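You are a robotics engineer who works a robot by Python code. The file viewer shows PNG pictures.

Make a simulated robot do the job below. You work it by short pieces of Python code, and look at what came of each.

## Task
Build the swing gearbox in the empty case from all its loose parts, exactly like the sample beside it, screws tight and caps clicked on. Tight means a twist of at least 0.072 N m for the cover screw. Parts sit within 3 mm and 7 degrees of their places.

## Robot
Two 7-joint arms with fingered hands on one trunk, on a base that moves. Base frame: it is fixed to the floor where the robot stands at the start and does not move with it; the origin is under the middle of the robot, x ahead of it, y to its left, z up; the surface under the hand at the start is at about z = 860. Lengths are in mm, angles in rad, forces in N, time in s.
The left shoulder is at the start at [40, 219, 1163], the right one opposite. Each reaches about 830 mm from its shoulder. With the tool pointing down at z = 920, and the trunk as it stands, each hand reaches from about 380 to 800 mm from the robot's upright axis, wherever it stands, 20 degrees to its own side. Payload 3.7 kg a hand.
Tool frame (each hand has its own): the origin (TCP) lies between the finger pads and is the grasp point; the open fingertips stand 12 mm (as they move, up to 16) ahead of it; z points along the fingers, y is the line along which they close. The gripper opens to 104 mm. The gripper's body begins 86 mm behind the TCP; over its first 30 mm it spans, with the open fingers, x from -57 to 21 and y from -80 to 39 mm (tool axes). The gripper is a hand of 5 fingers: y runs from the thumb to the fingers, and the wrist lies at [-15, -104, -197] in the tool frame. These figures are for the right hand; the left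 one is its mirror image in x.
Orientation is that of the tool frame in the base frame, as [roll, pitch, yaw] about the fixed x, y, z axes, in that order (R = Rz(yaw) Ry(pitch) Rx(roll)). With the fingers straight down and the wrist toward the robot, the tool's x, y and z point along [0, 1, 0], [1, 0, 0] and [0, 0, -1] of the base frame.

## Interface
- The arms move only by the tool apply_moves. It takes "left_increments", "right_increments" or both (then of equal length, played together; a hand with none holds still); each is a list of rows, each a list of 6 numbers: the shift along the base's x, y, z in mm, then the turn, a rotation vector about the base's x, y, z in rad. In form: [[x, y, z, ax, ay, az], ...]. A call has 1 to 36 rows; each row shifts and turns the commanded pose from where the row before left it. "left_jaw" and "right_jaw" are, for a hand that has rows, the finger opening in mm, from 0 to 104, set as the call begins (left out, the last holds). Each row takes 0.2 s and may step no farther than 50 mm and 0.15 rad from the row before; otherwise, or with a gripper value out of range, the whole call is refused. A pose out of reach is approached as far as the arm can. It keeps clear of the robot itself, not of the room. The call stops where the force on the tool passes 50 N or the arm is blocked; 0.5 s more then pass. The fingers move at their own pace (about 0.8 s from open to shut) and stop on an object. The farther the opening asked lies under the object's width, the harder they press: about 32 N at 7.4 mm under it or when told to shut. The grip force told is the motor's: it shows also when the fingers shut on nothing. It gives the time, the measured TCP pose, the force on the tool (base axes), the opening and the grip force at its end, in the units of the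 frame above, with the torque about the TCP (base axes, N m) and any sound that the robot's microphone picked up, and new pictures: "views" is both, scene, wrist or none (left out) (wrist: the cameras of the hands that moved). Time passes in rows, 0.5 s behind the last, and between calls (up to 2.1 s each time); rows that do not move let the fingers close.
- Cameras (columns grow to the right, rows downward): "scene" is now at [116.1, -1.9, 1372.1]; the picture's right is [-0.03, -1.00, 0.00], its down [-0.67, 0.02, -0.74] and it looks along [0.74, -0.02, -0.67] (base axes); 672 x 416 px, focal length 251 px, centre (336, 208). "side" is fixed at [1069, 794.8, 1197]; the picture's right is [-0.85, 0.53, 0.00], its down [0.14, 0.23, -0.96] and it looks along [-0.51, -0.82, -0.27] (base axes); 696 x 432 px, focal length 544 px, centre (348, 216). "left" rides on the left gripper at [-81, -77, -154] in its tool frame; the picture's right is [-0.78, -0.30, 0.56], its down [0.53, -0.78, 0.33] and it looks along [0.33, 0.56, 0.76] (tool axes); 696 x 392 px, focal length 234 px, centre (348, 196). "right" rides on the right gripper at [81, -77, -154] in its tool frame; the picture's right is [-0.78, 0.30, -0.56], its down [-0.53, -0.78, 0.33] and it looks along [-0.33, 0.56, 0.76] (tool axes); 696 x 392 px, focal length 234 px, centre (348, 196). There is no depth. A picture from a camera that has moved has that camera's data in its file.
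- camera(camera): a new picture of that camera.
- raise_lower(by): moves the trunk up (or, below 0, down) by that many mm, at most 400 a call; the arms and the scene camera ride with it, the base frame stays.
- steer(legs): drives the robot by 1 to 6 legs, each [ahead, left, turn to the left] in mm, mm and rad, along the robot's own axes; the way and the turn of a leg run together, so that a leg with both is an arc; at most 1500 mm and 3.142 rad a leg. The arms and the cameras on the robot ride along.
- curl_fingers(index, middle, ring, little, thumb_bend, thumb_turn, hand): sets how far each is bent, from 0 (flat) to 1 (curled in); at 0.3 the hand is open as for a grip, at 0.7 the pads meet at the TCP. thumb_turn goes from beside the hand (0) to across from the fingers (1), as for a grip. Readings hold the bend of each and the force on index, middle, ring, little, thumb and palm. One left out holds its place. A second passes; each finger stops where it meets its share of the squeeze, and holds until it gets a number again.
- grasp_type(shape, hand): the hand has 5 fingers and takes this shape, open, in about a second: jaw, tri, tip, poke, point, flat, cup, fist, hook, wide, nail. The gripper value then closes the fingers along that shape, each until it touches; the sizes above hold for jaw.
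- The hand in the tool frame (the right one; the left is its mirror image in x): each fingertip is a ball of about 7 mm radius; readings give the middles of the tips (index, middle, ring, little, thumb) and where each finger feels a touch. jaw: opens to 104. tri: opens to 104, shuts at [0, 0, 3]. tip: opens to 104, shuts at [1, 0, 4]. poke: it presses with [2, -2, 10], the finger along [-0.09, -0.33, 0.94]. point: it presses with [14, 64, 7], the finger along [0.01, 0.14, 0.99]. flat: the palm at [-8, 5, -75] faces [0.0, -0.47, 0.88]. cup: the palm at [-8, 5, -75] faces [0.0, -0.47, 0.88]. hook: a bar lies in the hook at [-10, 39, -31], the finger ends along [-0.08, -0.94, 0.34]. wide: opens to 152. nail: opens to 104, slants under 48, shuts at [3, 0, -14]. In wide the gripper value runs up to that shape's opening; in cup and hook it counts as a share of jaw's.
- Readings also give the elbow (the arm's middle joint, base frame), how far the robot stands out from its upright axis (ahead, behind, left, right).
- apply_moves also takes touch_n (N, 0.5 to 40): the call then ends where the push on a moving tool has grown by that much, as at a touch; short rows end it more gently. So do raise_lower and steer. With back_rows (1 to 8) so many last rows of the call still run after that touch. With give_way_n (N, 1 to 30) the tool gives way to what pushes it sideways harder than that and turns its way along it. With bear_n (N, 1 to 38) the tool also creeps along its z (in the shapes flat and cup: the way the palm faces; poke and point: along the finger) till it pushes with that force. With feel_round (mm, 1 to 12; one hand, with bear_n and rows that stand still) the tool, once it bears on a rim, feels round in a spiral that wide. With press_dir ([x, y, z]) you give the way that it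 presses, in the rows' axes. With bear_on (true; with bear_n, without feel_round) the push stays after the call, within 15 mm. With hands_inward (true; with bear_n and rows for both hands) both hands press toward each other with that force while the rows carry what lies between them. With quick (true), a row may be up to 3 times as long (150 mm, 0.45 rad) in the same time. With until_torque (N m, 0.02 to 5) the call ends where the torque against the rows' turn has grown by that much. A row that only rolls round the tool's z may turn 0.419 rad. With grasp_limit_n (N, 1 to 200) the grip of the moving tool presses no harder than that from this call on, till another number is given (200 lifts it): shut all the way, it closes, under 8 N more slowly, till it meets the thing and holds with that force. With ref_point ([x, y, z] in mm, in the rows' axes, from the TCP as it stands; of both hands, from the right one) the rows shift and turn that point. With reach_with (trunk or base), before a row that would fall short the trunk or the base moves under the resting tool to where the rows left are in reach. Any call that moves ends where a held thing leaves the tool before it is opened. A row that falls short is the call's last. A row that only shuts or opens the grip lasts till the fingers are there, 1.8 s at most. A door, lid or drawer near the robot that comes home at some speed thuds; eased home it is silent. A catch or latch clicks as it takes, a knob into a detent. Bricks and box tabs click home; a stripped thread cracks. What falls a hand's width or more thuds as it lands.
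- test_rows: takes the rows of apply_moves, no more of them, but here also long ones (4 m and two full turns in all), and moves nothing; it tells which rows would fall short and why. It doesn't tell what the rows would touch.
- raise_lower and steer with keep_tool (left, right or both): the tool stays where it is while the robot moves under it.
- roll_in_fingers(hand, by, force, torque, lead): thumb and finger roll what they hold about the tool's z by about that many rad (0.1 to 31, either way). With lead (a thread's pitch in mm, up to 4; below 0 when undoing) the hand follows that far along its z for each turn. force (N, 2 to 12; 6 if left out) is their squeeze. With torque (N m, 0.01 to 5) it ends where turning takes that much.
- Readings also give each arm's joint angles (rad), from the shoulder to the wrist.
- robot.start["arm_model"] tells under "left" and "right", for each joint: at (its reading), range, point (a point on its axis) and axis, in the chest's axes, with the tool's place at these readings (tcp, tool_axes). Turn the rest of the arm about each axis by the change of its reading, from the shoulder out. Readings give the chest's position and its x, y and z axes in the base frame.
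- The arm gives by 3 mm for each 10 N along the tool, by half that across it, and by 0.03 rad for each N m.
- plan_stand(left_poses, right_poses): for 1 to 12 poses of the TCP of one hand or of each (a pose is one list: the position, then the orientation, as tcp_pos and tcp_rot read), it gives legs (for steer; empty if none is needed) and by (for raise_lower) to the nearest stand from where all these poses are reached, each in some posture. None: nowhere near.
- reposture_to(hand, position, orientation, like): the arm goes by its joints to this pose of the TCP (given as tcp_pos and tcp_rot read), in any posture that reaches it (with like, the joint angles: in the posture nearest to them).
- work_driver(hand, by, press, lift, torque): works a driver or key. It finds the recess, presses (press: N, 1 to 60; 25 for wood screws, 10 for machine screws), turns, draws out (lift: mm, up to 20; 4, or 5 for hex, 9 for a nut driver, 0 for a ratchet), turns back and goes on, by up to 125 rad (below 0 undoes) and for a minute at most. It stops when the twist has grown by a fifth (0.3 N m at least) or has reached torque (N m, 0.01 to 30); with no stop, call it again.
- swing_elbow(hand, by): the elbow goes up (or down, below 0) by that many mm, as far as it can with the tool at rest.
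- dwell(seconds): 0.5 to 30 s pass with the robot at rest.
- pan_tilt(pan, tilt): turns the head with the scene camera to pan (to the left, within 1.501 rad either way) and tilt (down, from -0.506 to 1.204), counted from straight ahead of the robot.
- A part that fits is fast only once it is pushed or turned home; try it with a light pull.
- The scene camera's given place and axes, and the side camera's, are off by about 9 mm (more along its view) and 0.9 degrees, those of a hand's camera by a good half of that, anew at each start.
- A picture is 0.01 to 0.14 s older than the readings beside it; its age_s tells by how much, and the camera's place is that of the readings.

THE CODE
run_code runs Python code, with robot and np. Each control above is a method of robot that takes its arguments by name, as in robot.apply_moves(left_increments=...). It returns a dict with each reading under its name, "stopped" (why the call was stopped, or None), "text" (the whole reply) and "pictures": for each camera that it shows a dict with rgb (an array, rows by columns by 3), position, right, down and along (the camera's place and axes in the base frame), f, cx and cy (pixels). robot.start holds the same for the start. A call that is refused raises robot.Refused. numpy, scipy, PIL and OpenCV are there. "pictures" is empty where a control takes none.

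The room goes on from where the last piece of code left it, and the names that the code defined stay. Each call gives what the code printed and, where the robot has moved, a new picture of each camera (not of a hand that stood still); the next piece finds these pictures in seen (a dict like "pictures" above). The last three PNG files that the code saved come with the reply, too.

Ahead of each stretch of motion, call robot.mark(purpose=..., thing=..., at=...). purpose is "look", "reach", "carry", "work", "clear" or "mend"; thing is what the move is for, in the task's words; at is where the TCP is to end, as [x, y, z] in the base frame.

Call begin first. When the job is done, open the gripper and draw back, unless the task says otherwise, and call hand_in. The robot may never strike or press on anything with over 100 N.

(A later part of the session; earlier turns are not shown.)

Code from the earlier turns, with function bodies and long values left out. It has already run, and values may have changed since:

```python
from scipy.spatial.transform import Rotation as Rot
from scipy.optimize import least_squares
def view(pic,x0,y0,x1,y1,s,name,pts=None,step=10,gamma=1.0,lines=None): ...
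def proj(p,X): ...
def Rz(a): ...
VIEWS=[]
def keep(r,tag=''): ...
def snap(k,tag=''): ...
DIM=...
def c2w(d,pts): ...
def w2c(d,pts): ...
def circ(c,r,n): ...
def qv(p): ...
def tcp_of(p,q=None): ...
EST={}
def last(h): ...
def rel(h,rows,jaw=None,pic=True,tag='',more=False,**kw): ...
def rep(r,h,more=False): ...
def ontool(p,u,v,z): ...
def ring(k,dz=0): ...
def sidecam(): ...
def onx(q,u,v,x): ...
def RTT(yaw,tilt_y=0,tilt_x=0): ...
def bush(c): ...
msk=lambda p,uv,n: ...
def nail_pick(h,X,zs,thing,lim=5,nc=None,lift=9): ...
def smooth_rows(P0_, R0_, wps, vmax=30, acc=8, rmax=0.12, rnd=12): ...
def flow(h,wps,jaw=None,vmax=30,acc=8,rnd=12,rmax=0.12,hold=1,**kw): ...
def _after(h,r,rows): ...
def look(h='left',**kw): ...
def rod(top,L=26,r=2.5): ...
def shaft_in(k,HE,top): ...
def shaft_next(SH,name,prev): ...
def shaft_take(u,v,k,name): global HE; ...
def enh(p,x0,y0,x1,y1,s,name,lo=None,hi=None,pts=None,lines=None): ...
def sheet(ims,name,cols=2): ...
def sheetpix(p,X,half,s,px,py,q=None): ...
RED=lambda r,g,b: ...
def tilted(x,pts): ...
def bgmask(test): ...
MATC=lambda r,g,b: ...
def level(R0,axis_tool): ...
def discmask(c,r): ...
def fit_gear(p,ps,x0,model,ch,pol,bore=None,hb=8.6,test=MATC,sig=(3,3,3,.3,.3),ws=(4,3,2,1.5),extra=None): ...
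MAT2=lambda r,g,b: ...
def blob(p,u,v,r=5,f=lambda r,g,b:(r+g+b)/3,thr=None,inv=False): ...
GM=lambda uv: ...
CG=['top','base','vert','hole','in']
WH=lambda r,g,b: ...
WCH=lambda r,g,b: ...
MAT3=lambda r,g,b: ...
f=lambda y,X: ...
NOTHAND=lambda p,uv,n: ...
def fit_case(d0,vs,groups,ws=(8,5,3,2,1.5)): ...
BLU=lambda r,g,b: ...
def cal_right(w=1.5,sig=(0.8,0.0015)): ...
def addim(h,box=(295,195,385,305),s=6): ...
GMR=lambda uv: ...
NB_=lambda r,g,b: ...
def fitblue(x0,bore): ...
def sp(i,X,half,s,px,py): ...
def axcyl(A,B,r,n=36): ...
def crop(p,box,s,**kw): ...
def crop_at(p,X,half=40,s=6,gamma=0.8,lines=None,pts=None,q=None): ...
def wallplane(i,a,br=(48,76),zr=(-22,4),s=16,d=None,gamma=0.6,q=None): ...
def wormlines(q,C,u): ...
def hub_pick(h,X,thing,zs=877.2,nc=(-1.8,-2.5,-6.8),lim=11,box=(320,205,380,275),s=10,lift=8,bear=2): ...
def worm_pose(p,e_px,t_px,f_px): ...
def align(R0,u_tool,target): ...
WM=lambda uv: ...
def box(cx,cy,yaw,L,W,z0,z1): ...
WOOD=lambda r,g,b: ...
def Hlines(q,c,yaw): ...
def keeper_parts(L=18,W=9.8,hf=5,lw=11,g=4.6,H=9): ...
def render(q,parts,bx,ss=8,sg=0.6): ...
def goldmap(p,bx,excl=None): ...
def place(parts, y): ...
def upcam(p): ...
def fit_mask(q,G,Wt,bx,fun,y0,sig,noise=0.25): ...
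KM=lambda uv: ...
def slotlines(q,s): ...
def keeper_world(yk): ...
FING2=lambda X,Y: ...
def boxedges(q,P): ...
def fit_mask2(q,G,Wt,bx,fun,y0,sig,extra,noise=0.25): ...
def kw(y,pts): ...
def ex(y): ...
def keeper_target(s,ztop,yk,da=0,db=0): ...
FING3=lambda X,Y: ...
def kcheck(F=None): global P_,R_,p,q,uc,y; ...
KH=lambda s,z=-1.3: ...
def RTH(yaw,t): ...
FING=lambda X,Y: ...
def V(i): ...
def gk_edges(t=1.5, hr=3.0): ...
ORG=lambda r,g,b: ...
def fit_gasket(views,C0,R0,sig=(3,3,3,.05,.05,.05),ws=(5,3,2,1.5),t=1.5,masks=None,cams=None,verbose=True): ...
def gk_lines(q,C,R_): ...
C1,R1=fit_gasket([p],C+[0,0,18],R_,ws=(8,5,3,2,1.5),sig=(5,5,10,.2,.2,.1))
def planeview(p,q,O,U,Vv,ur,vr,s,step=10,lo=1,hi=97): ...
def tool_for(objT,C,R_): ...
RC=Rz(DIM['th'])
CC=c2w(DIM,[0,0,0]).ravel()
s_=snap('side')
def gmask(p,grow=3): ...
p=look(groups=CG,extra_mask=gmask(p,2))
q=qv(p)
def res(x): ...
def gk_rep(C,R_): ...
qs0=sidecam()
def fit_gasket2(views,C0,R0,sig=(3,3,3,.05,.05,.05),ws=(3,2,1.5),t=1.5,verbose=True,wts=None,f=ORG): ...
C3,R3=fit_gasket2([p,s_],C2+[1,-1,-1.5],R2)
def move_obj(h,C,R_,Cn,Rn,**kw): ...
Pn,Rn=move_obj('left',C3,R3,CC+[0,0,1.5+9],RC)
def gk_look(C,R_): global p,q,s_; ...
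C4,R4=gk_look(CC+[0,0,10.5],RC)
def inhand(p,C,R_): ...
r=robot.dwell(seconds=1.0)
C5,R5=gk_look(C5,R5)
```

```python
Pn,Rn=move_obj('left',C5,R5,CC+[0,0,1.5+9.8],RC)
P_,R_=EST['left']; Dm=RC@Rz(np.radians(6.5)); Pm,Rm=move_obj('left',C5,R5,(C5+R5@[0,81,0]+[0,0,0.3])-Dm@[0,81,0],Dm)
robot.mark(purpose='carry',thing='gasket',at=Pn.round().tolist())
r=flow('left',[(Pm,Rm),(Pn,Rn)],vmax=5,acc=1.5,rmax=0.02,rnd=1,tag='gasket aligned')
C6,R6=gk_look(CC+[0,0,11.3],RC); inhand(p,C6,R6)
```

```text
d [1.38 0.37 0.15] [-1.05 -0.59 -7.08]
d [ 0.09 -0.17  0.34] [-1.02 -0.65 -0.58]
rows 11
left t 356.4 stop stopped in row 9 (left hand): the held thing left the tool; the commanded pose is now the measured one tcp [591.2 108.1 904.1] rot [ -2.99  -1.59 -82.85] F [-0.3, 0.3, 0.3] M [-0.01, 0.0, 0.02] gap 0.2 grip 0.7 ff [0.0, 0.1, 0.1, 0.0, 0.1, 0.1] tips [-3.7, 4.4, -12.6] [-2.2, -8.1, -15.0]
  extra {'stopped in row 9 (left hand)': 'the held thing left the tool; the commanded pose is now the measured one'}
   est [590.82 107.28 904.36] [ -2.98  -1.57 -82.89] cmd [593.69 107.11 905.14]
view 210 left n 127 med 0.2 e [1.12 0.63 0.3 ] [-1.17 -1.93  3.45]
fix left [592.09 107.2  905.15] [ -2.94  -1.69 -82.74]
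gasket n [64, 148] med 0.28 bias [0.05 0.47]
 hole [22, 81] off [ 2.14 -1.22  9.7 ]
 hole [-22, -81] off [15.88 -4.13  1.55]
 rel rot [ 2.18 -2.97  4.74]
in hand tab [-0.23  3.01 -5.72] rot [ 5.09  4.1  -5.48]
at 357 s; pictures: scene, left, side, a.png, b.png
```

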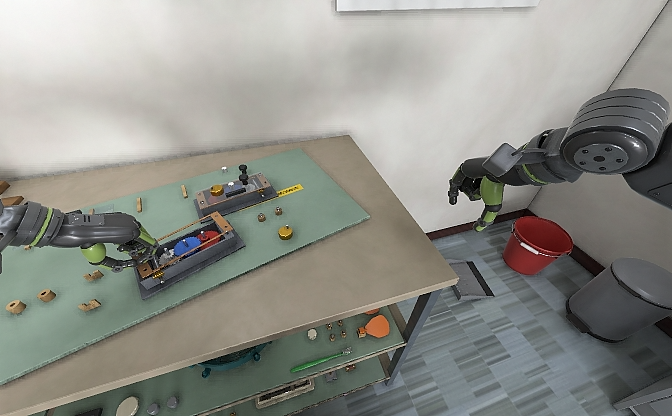

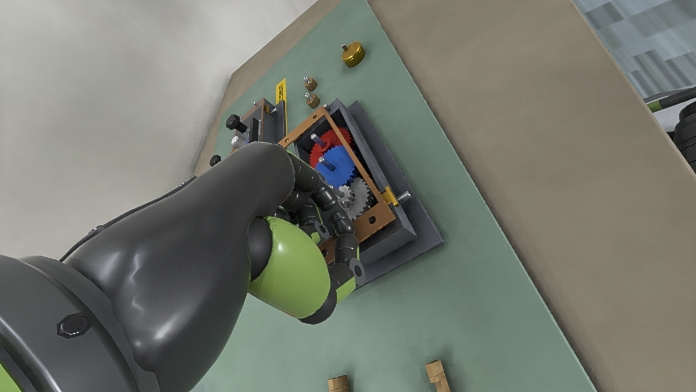

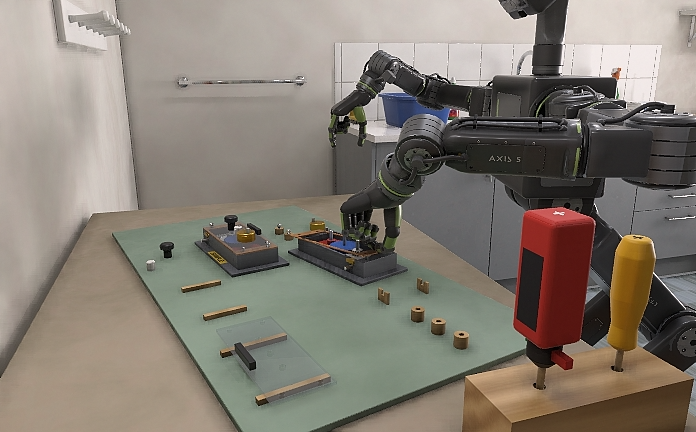

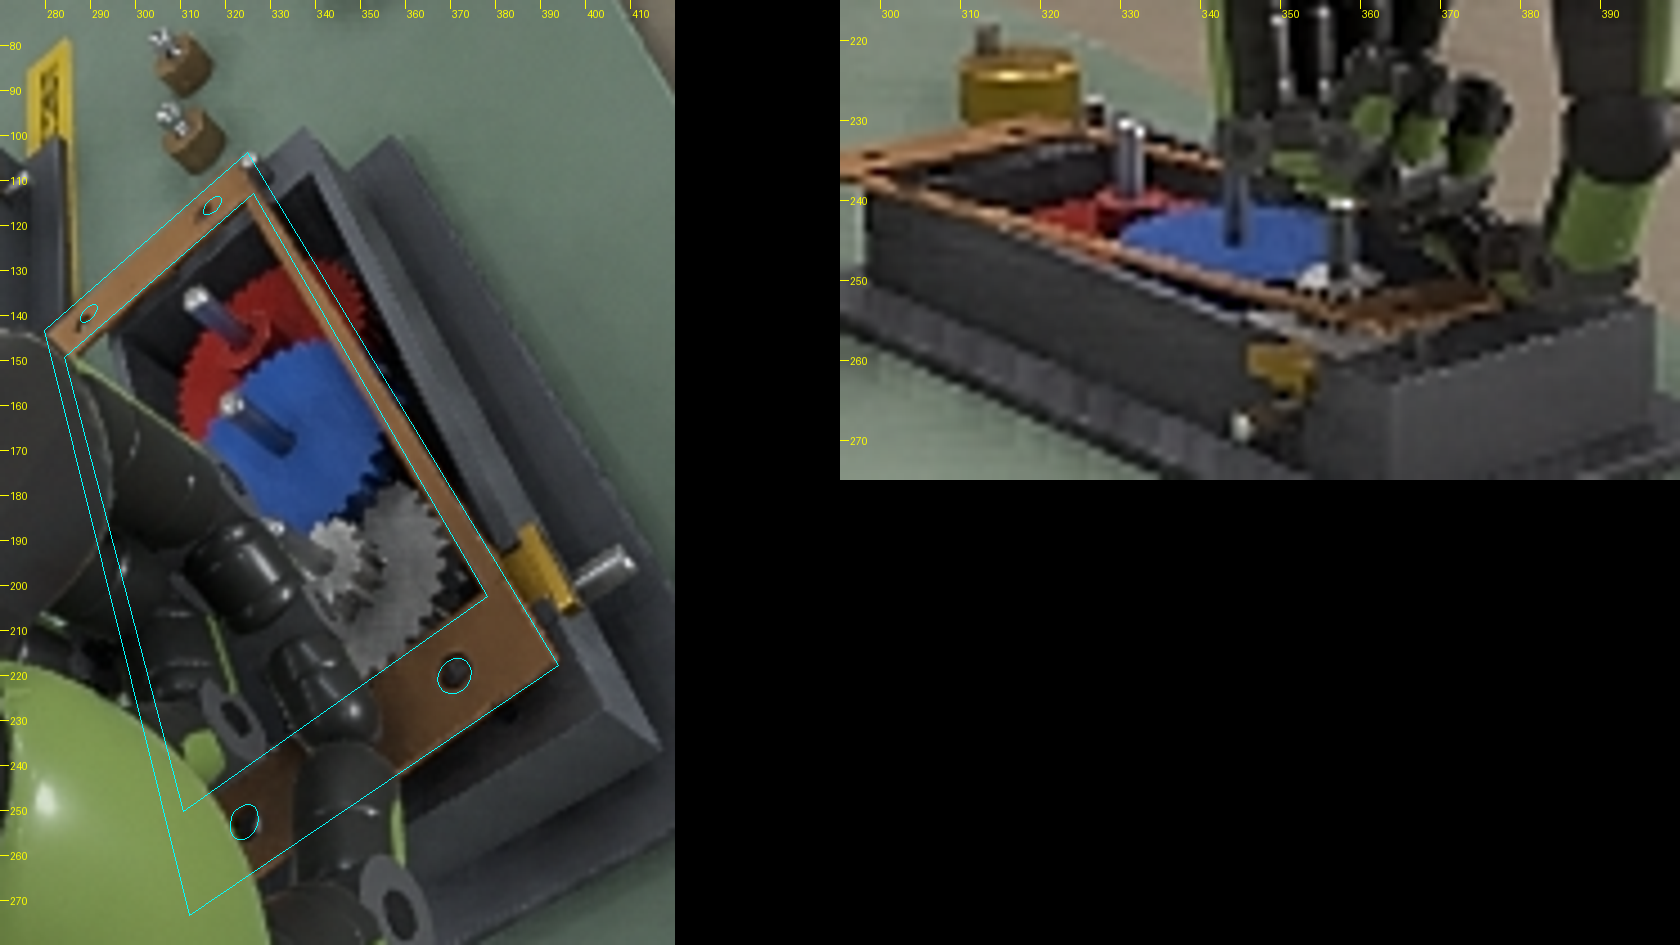

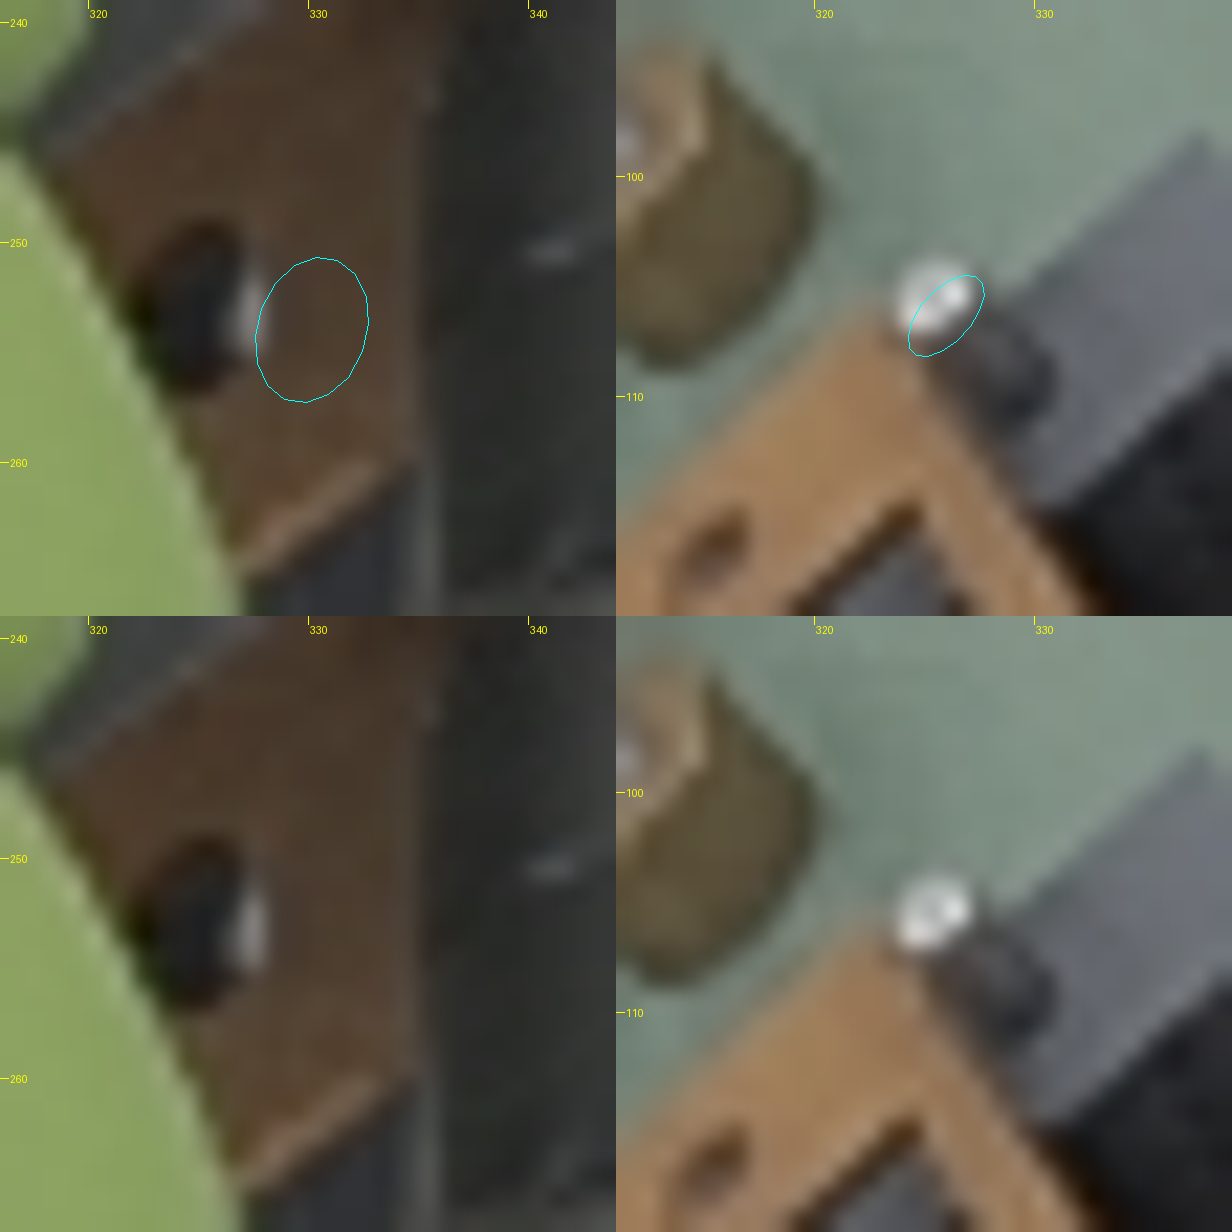

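```python
pp=snap('left'); p=look(groups=CG,extra_mask=gmask(pp,2)); q=qv(p); s_=snap('side')
obs=[([-22,-81,0],(315.3,116.8)),([22,-81,0],(289.3,140.5)),([-22,81,0],(371,220)),([22,81,0],(324.5,253)),([-37,-90,0],(323.5,105.3)),([-37,90,0],(394,217.5))]
def res(x): 
    R_=Rot.from_rotvec(x[3:]).as_matrix()@RC; return (proj(q,np.array([o[0] for o in obs])@R_.T+CC+x[:3])-[o[1] for o in obs]).ravel()
o=least_squares(res,[0,0,5,0,0,0]); print(o.x,o.fun)
C7,R7=fit_gasket2([p,s_],CC+o.x[:3],Rot.from_rotvec(o.x[3:]).as_matrix()@RC,ws=(2,1.5))
ims=[crop(p,(270,90,420,280),5,lines=gk_lines(q,C7,R7)),crop(s_,(290,215,400,275),8,lines=gk_lines(qs0,C7,R7))]; sheet(ims,'a.png',2)
for c in ([-37,-90],[37,-90],[-37,90],[37,90],[-37,-72],[0,81],[0,72],[0,90]): print(c,w2c(DIM,C7+R7@[c[0],c[1],-1.5]).ravel())
view(s_,290,215,400,275,12,'b.png',gamma=0.7)
```

```text
view 212 left n 120 med 0.2 e [1.16 0.64 0.43] [-1.33 -1.27  3.44]
fix left [592.   107.32 905.11] [ -2.98  -1.65 -82.73]
[10.32 -1.37  6.62  0.04 -0.05  0.09] [ 0.6   0.05 -0.61  0.37 -0.03  0.07  0.13 -0.07  0.05 -0.33 -0.12 -0.05]
gasket n [117, 160] med 0.2 bias [0.32 0.53]
 hole [22, 81] off [ 1.61 -0.64  9.26]
 hole [-22, -81] off [18.99 -4.23  2.15]
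 rel rot [ 1.56 -4.26  5.98]
[-37, -90] [-16.94 -95.72   0.81]
[37, -90] [ 56.46 -88.1    6.4 ]
[-37, 90] [-35.85  83.23   5.01]
[37, 90] [37.54 90.86 10.6 ]
[-37, -72] [-18.83 -77.83   1.23]
[0, 81] [ 1.79 78.1   7.6 ]
[0, 72] [ 2.74 69.15  7.39]
[0, 90] [ 0.84 87.04  7.81]
at 357 s; pictures: a.png, b.png
```

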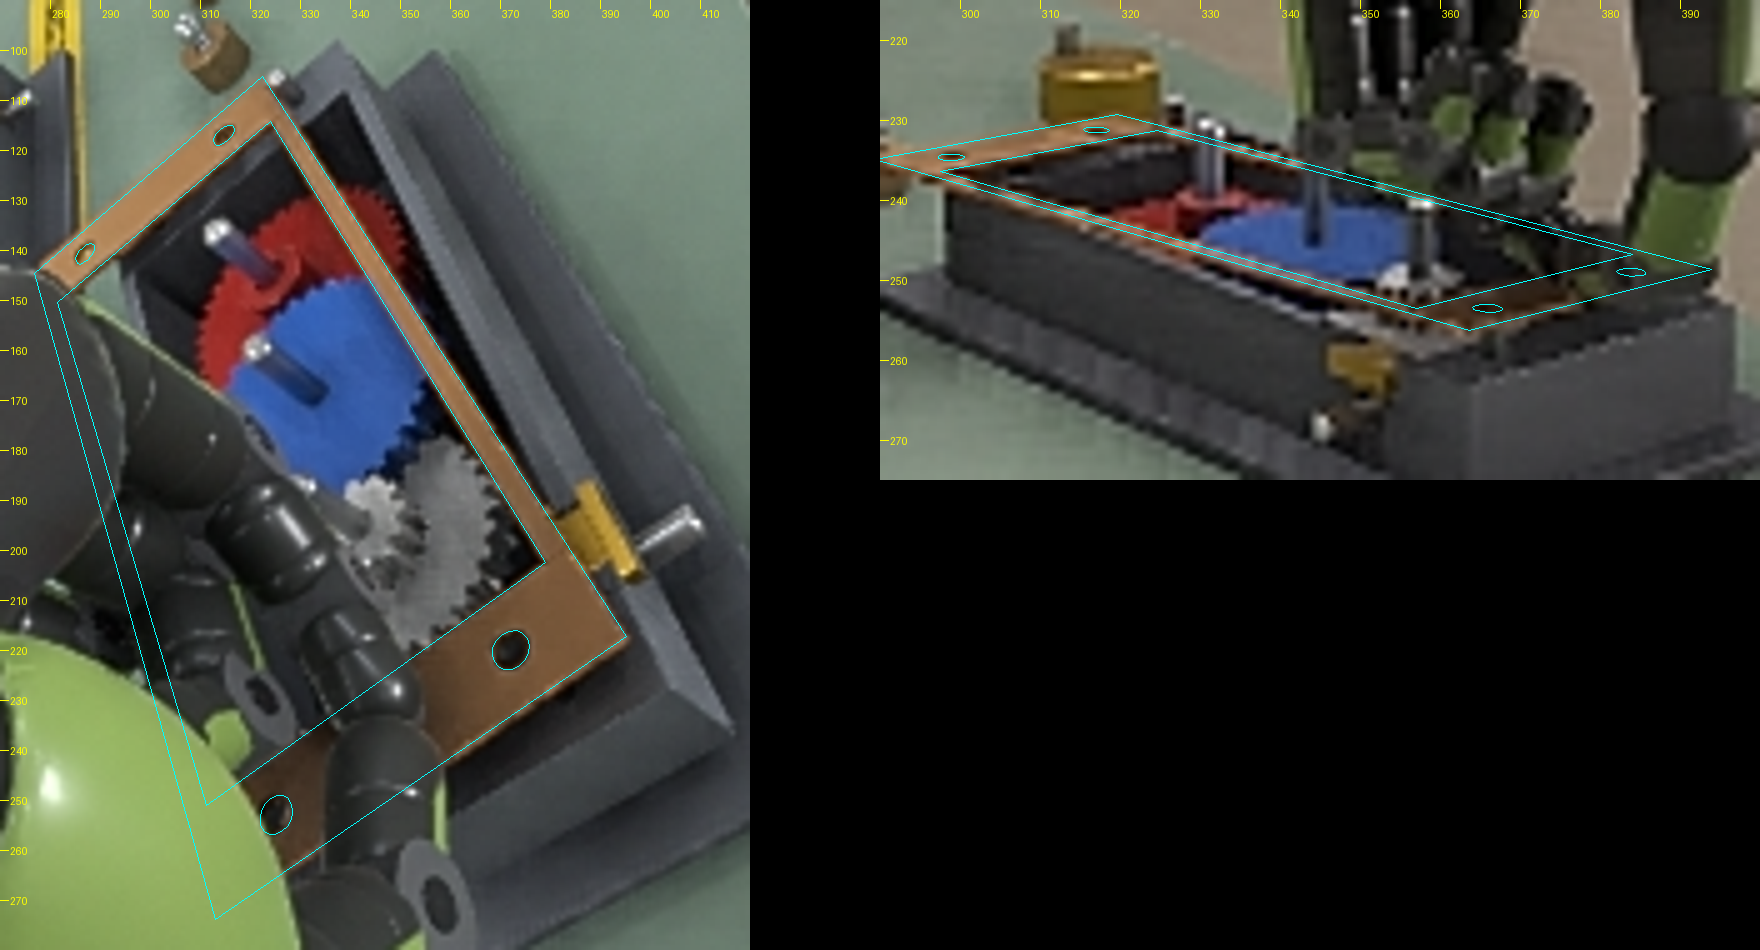

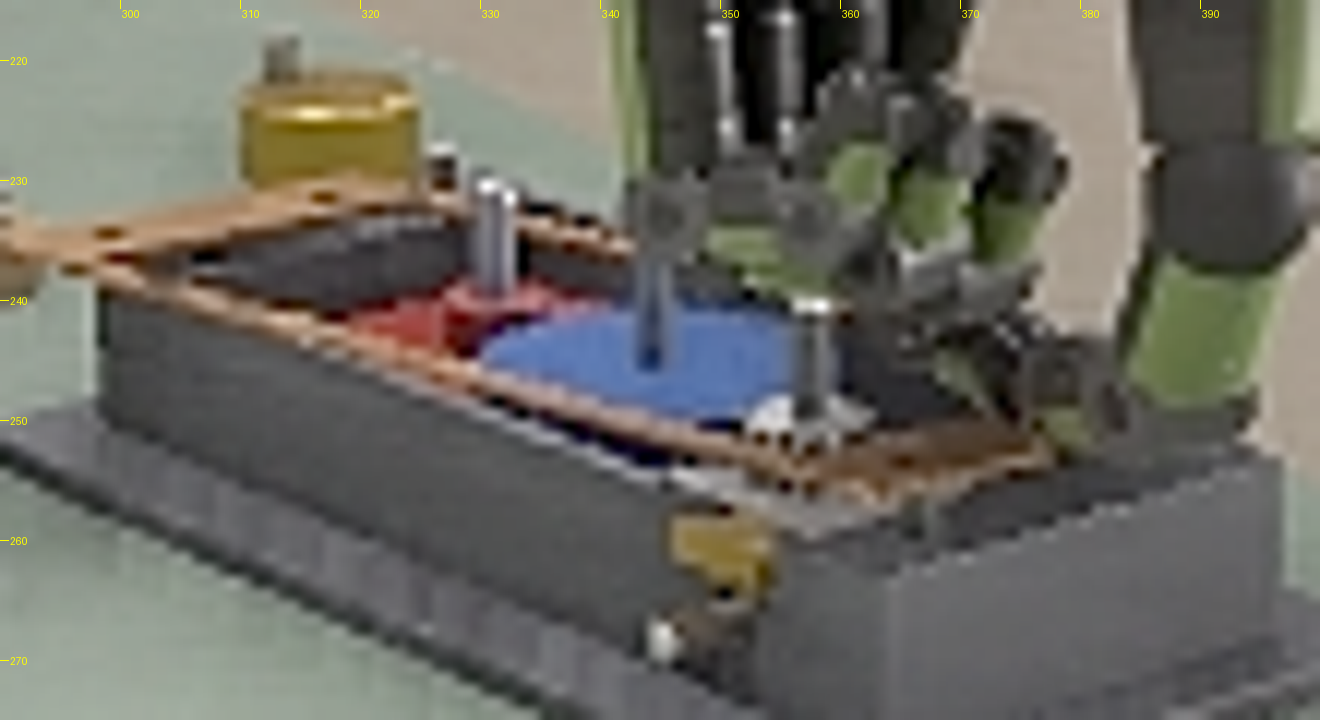

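```python
robot.mark(purpose='mend',thing='gasket',at=[593,105,907])
r=rel('left',[[0.3,-0.3,1.5],[0.3,-0.5,0.8],[0.3,-0.5,0],[0,0,0],[0,0,0]],jaw=26,grasp_limit_n=7,tag='gasket reopen')
C7,R7=gk_look(C7,R7)
for c in ([-37,-90],[37,-90],[-37,90],[37,90],[0,81]): print(c,w2c(DIM,C7+R7@[c[0],c[1],-1.5]).ravel())
```

```text
left t 357.8 stop None tcp [592.5 106.5 907.5] rot [ -2.95  -1.45 -82.9 ] F [0.3, -0.1, 0.6] M [0.0, 0.0, -0.01] gap 26.3 grip 0.0 ff [0.1, 0.0, 0.2, 0.0, 0.1, 0.0] tips [-1.6, 19.0, -14.2] [-2.6, -20.9, -14.7]
  extra {'left_mean force': [-0.11, -0.75, -0.26], 'right_mean force': [0.27, 0.47, -0.02]}
   est [592.66 106.24 907.39] [ -2.94  -1.53 -82.8 ] cmd [592.9  106.02 907.41]
view 214 left n 132 med 0.2 e [ 0.02 -0.54 -0.21] [-2.  -1.5  1.3]
fix left [592.82 105.55 907.29] [ -2.91  -1.61 -82.73]
gasket n [115, 175] med 0.23 bias [0.32 0.43]
 hole [22, 81] off [ 1.56 -0.3   9.55]
 hole [-22, -81] off [19.   -3.85  1.32]
 rel rot [2.99 0.53 6.11]
[-37, -90] [-16.96 -95.38   0.94]
[37, -90] [ 56.61 -87.5    0.47]
[-37, 90] [-36.06  83.35  10.4 ]
[37, 90] [37.52 91.24  9.93]
[0, 81] [ 1.68 78.36  9.69]
at 358 s; pictures: scene, left, side, a.png, b.png
```

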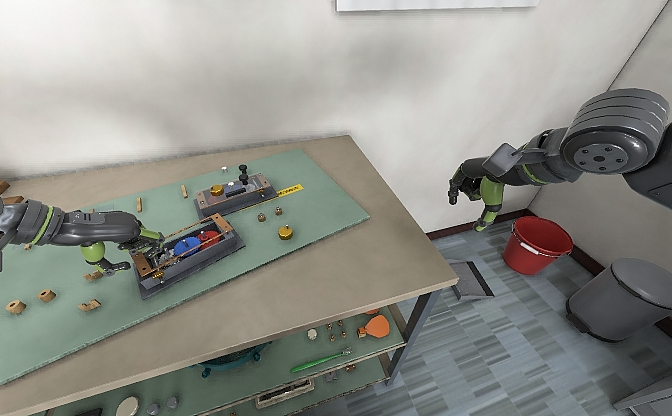

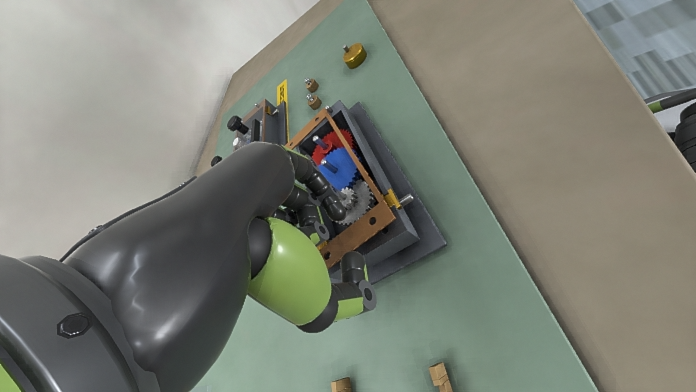

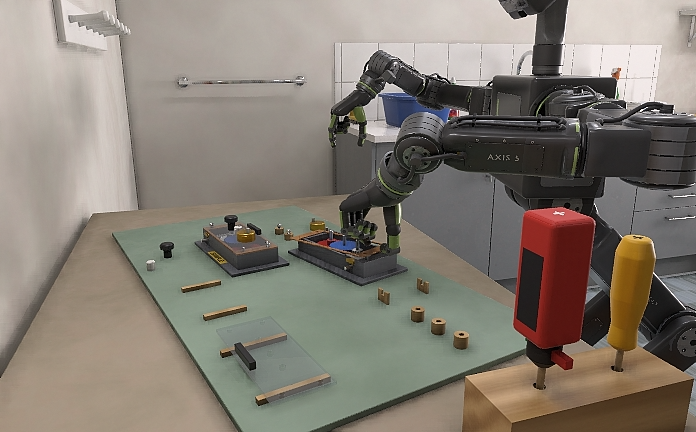

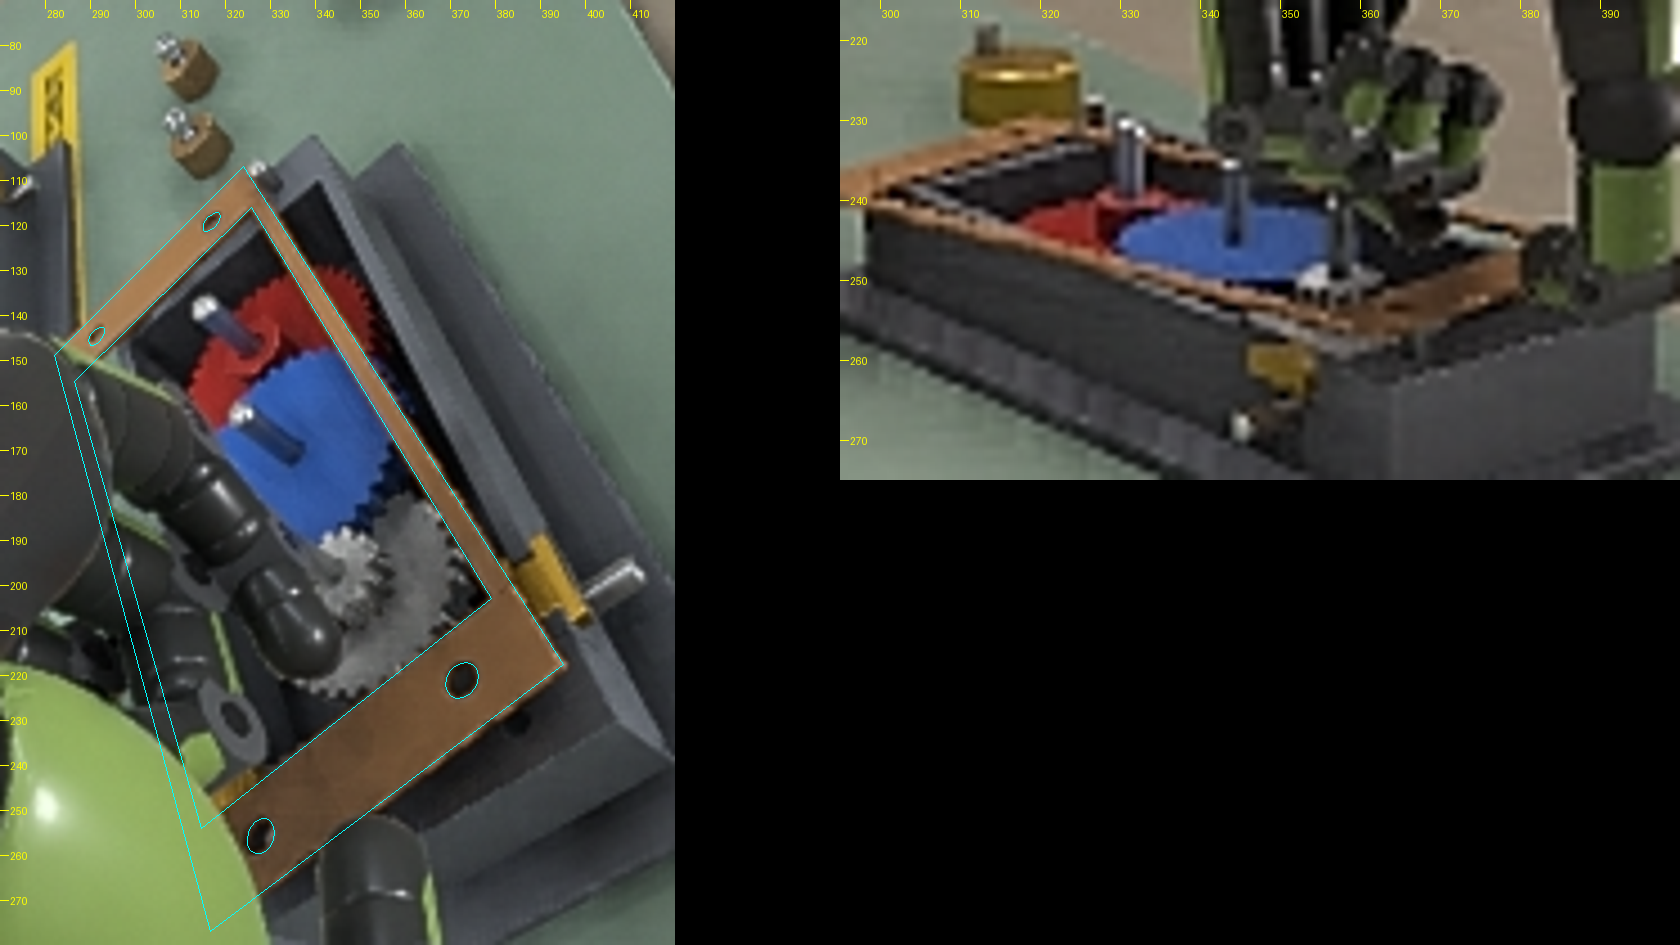

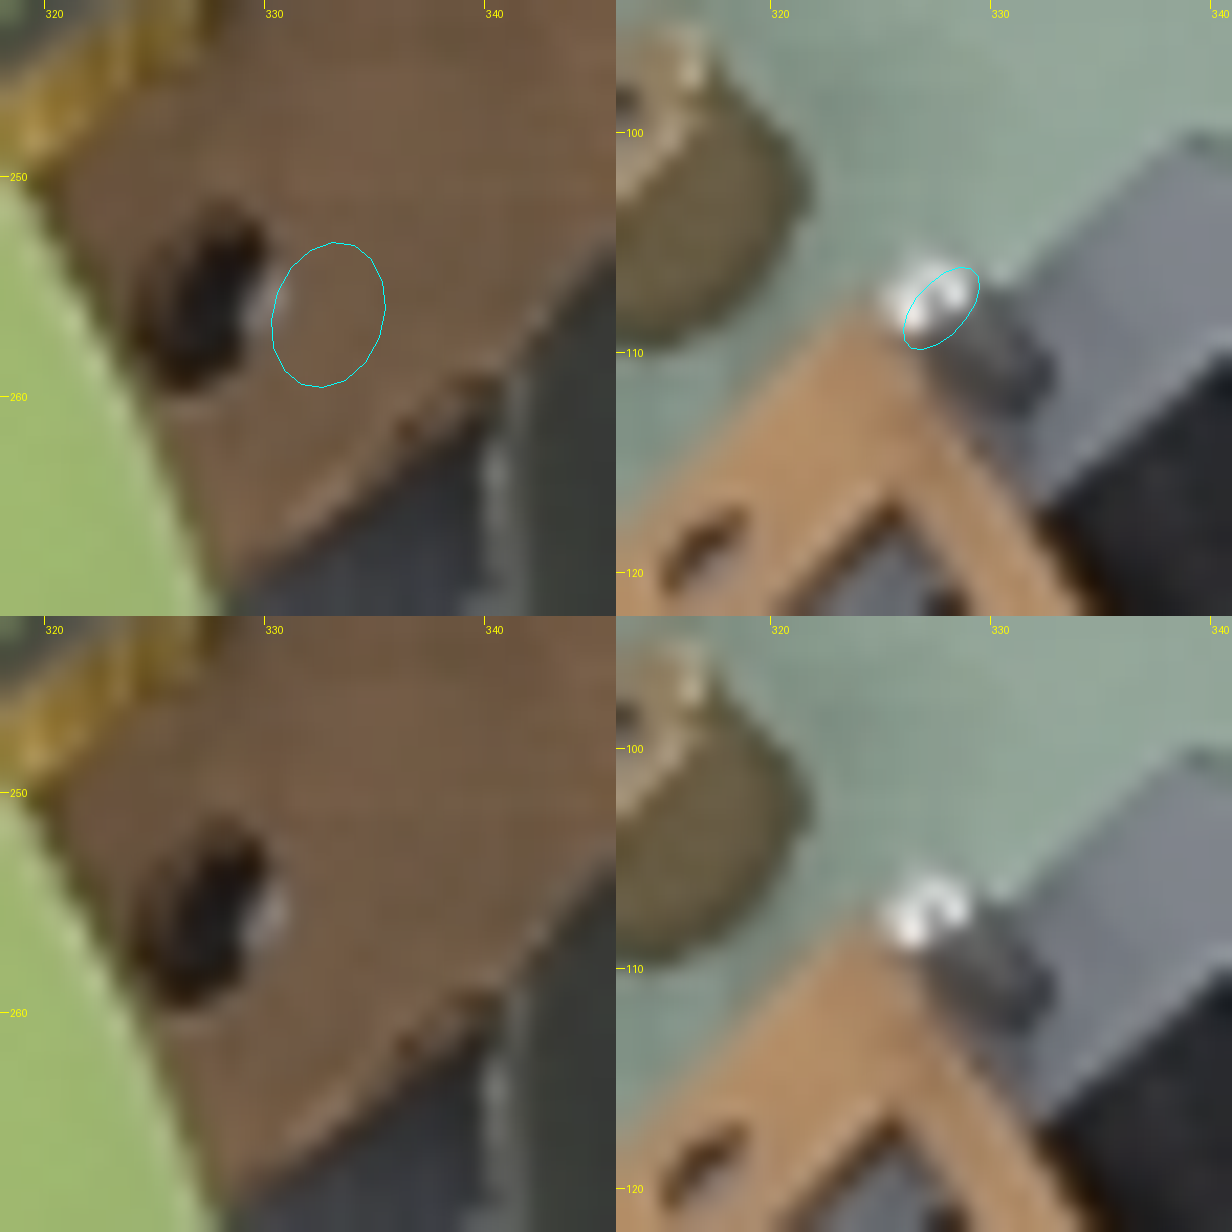

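```python
Xt=C7+R7@[0,81,-0.75]-[0,0,0.6]; yawg=np.degrees(np.arctan2(R7[1,0],R7[0,0]))-90-0.7
Rg=RTH(yawg,-0.3); Pg=Xt-Rg@np.array([-2.6,-1.2,-9.6]); print(Xt,yawg,Pg,EST['left'][0])
robot.mark(purpose='mend',thing='gasket',at=Pg.round().tolist())
r=flow('left',[(Pg+[0,0,5.5],Rg),(Pg,Rg)],vmax=6,acc=2,rmax=0.04,rnd=1.5,tag='gasket regrip down')
p=look(groups=CG,extra_mask=gmask(last('left'),2)); print('left to go',Pg-EST['left'][0])
C8,R8=gk_look(C7,R7); inhand(p,C8,R8)
```

```text
[591.77 104.8  910.83] -76.53824521120133 [594.57 104.29 901.23] [592.82 105.55 907.29]
rows 7
left t 359.3 stop None tcp [594.2 105.7 900.2] rot [  0.2    0.36 -76.65] F [-0.5, -0.8, -0.9] M [0.01, 0.02, 0.01] gap 26.3 grip 0.1 ff [0.0, 0.0, 0.0, 0.0, 0.1, 0.1] tips [-1.6, 19.0, -14.2] [-2.6, -20.9, -14.7]
   est [594.15 105.13 900.81] [  0.18   0.3  -76.62] cmd [594.57 104.29 901.23]
view 216 left n 133 med 0.21 e [ 1.08 -0.47 -0.23] [-1.94 -2.27  0.74]
fix left [595.   104.98 900.95] [  0.13   0.13 -76.65]
left to go [-0.43 -0.69  0.28]
view 216 left n 133 med 0.21 e [ 1.08 -0.47 -0.23] [-1.94 -2.26  0.74]
fix left [595.   104.98 900.95] [  0.13   0.13 -76.65]
gasket n [140, 172] med 0.28 bias [0.28 0.39]
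 hole [22, 81] off [ 1.4  -0.35  9.5 ]
 hole [-22, -81] off [18.78 -3.9   1.52]
 rel rot [2.93 0.65 6.09]
in hand tab [ -3.33  -0.54 -11.23] rot [ 2.79 -0.53 -0.78]
at 359 s; pictures: scene, left, side, a.png, b.png
```

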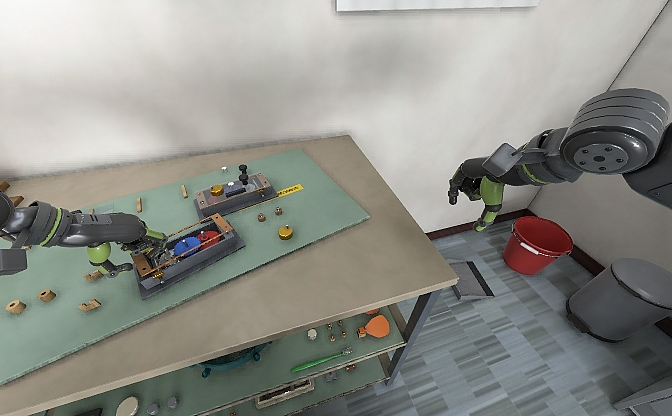

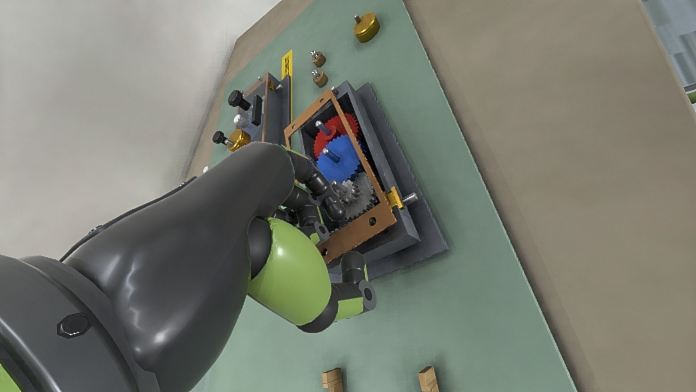

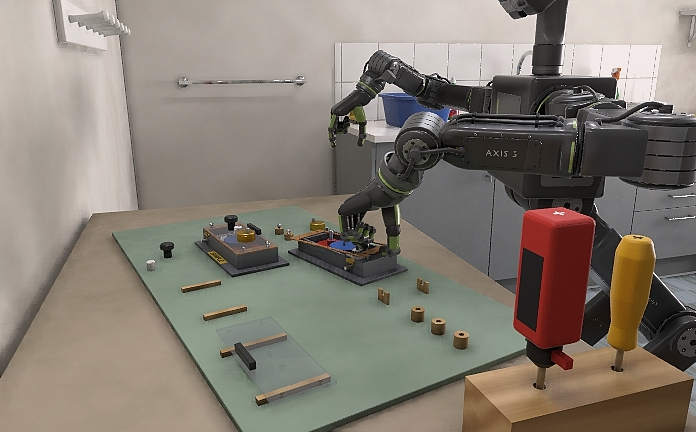

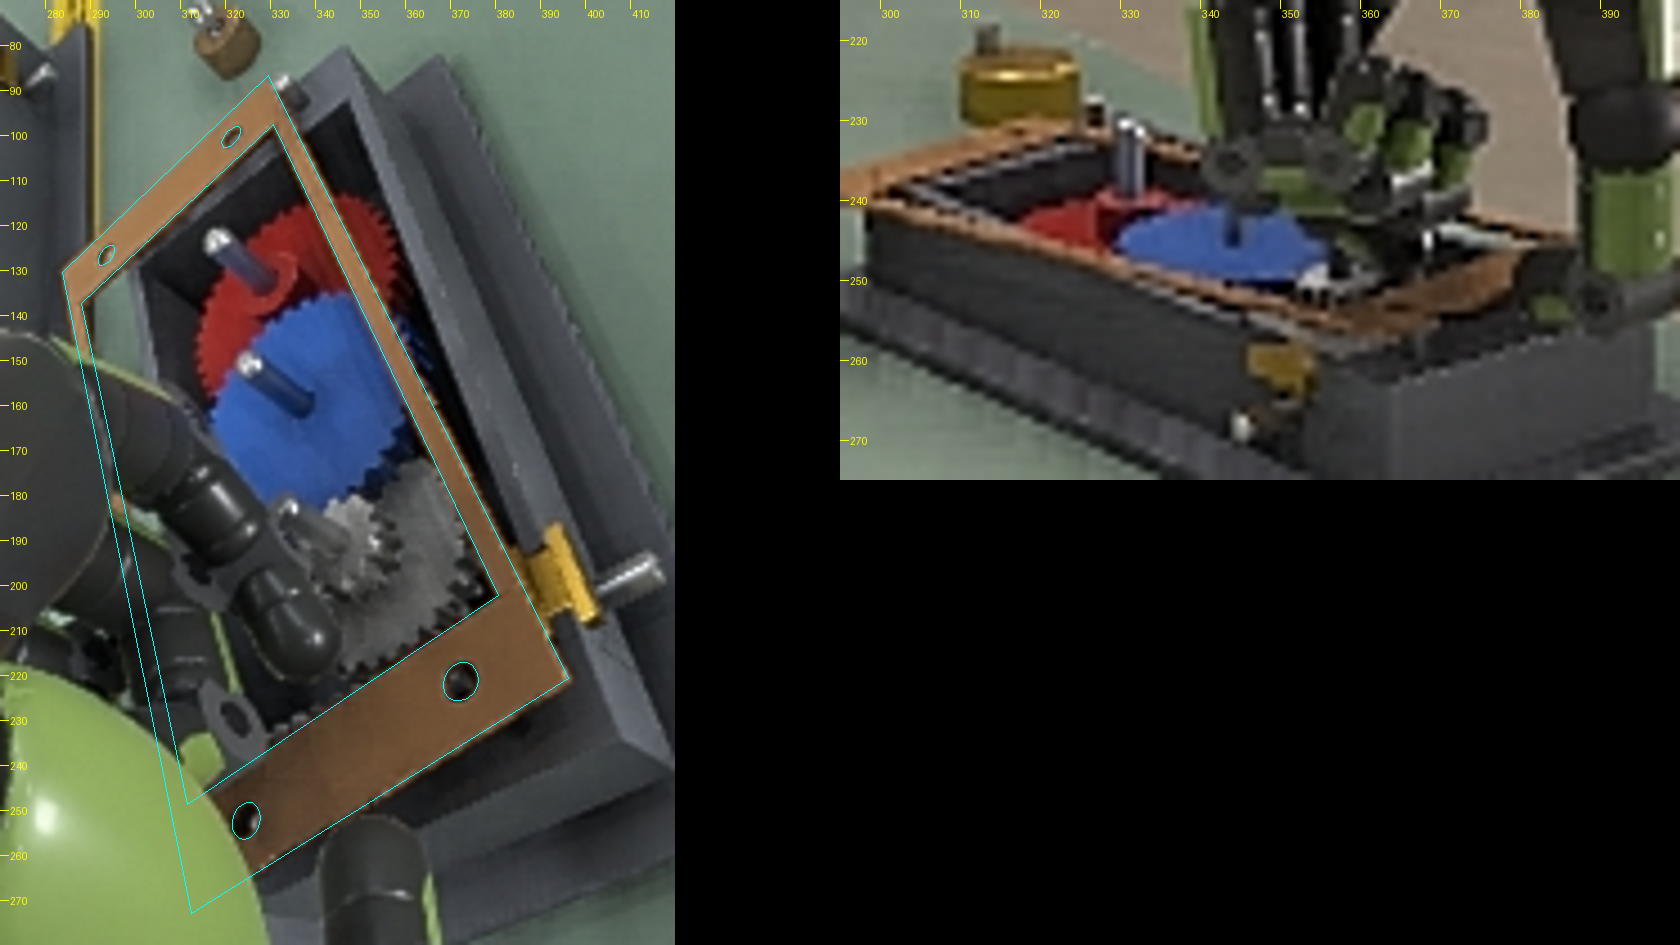

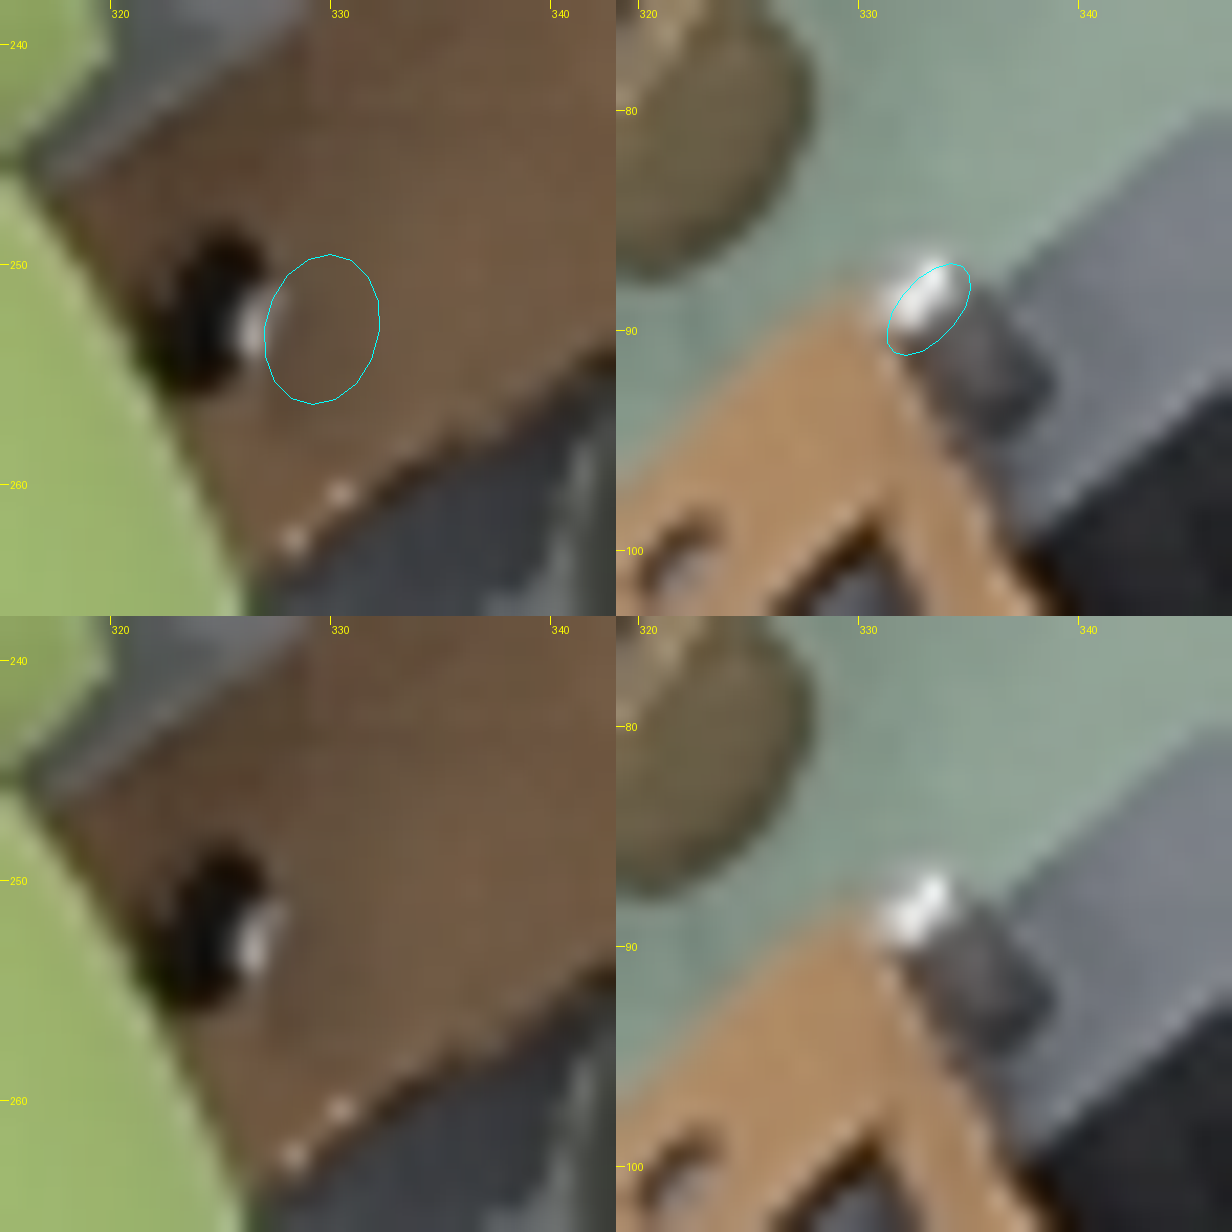

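```python
r=rel('left',[[0,0,0.7],[0,0,0.6]]+[[0,0,0]]*5,jaw=0,grasp_limit_n=6,tag='gasket reshut')
C9,R9=gk_look(C8,R8); inhand(p,C9,R9)
```

```text
left t 361.7 stop None tcp [594.4 106.5 902.7] rot [  0.22   0.18 -76.65] F [-0.1, -0.4, -0.1] M [0.02, 0.04, 0.0] gap 11.7 grip 5.9 ff [6.7, 0.0, 0.0, 0.1, 8.1, 0.1] tips [-2.8, 13.1, -12.6] [-3.1, -15.3, -15.4]
  extra {'left_mean force': [-0.15, 0.08, 0.25], 'left_touch': [[0.1, 8.1, -7.7], None, None, None, [-2.8, -10.1, -7.9]], 'right_mean force': [0.28, 0.14, 0.08]}
   est [594.34 105.23 902.93] [  0.14   0.2  -76.68] cmd [595.   104.98 902.25]
view 218 left n 140 med 0.21 e [ 1.2   0.72 -0.89] [-0.61 -1.84  1.79]
fix left [594.95 105.07 903.38] [  0.11   0.19 -76.66]
gasket n [136, 170] med 0.25 bias [0.28 0.44]
 hole [22, 81] off [ 2.08  0.59 10.18]
 hole [-22, -81] off [26.27 -3.89  1.69]
 rel rot [ 2.71 -1.29  8.39]
in hand tab [-2.56 -0.46 -8.72] rot [ 2.44  1.44 -3.1 ]
at 362 s; pictures: scene, left, side, a.png, b.png
```

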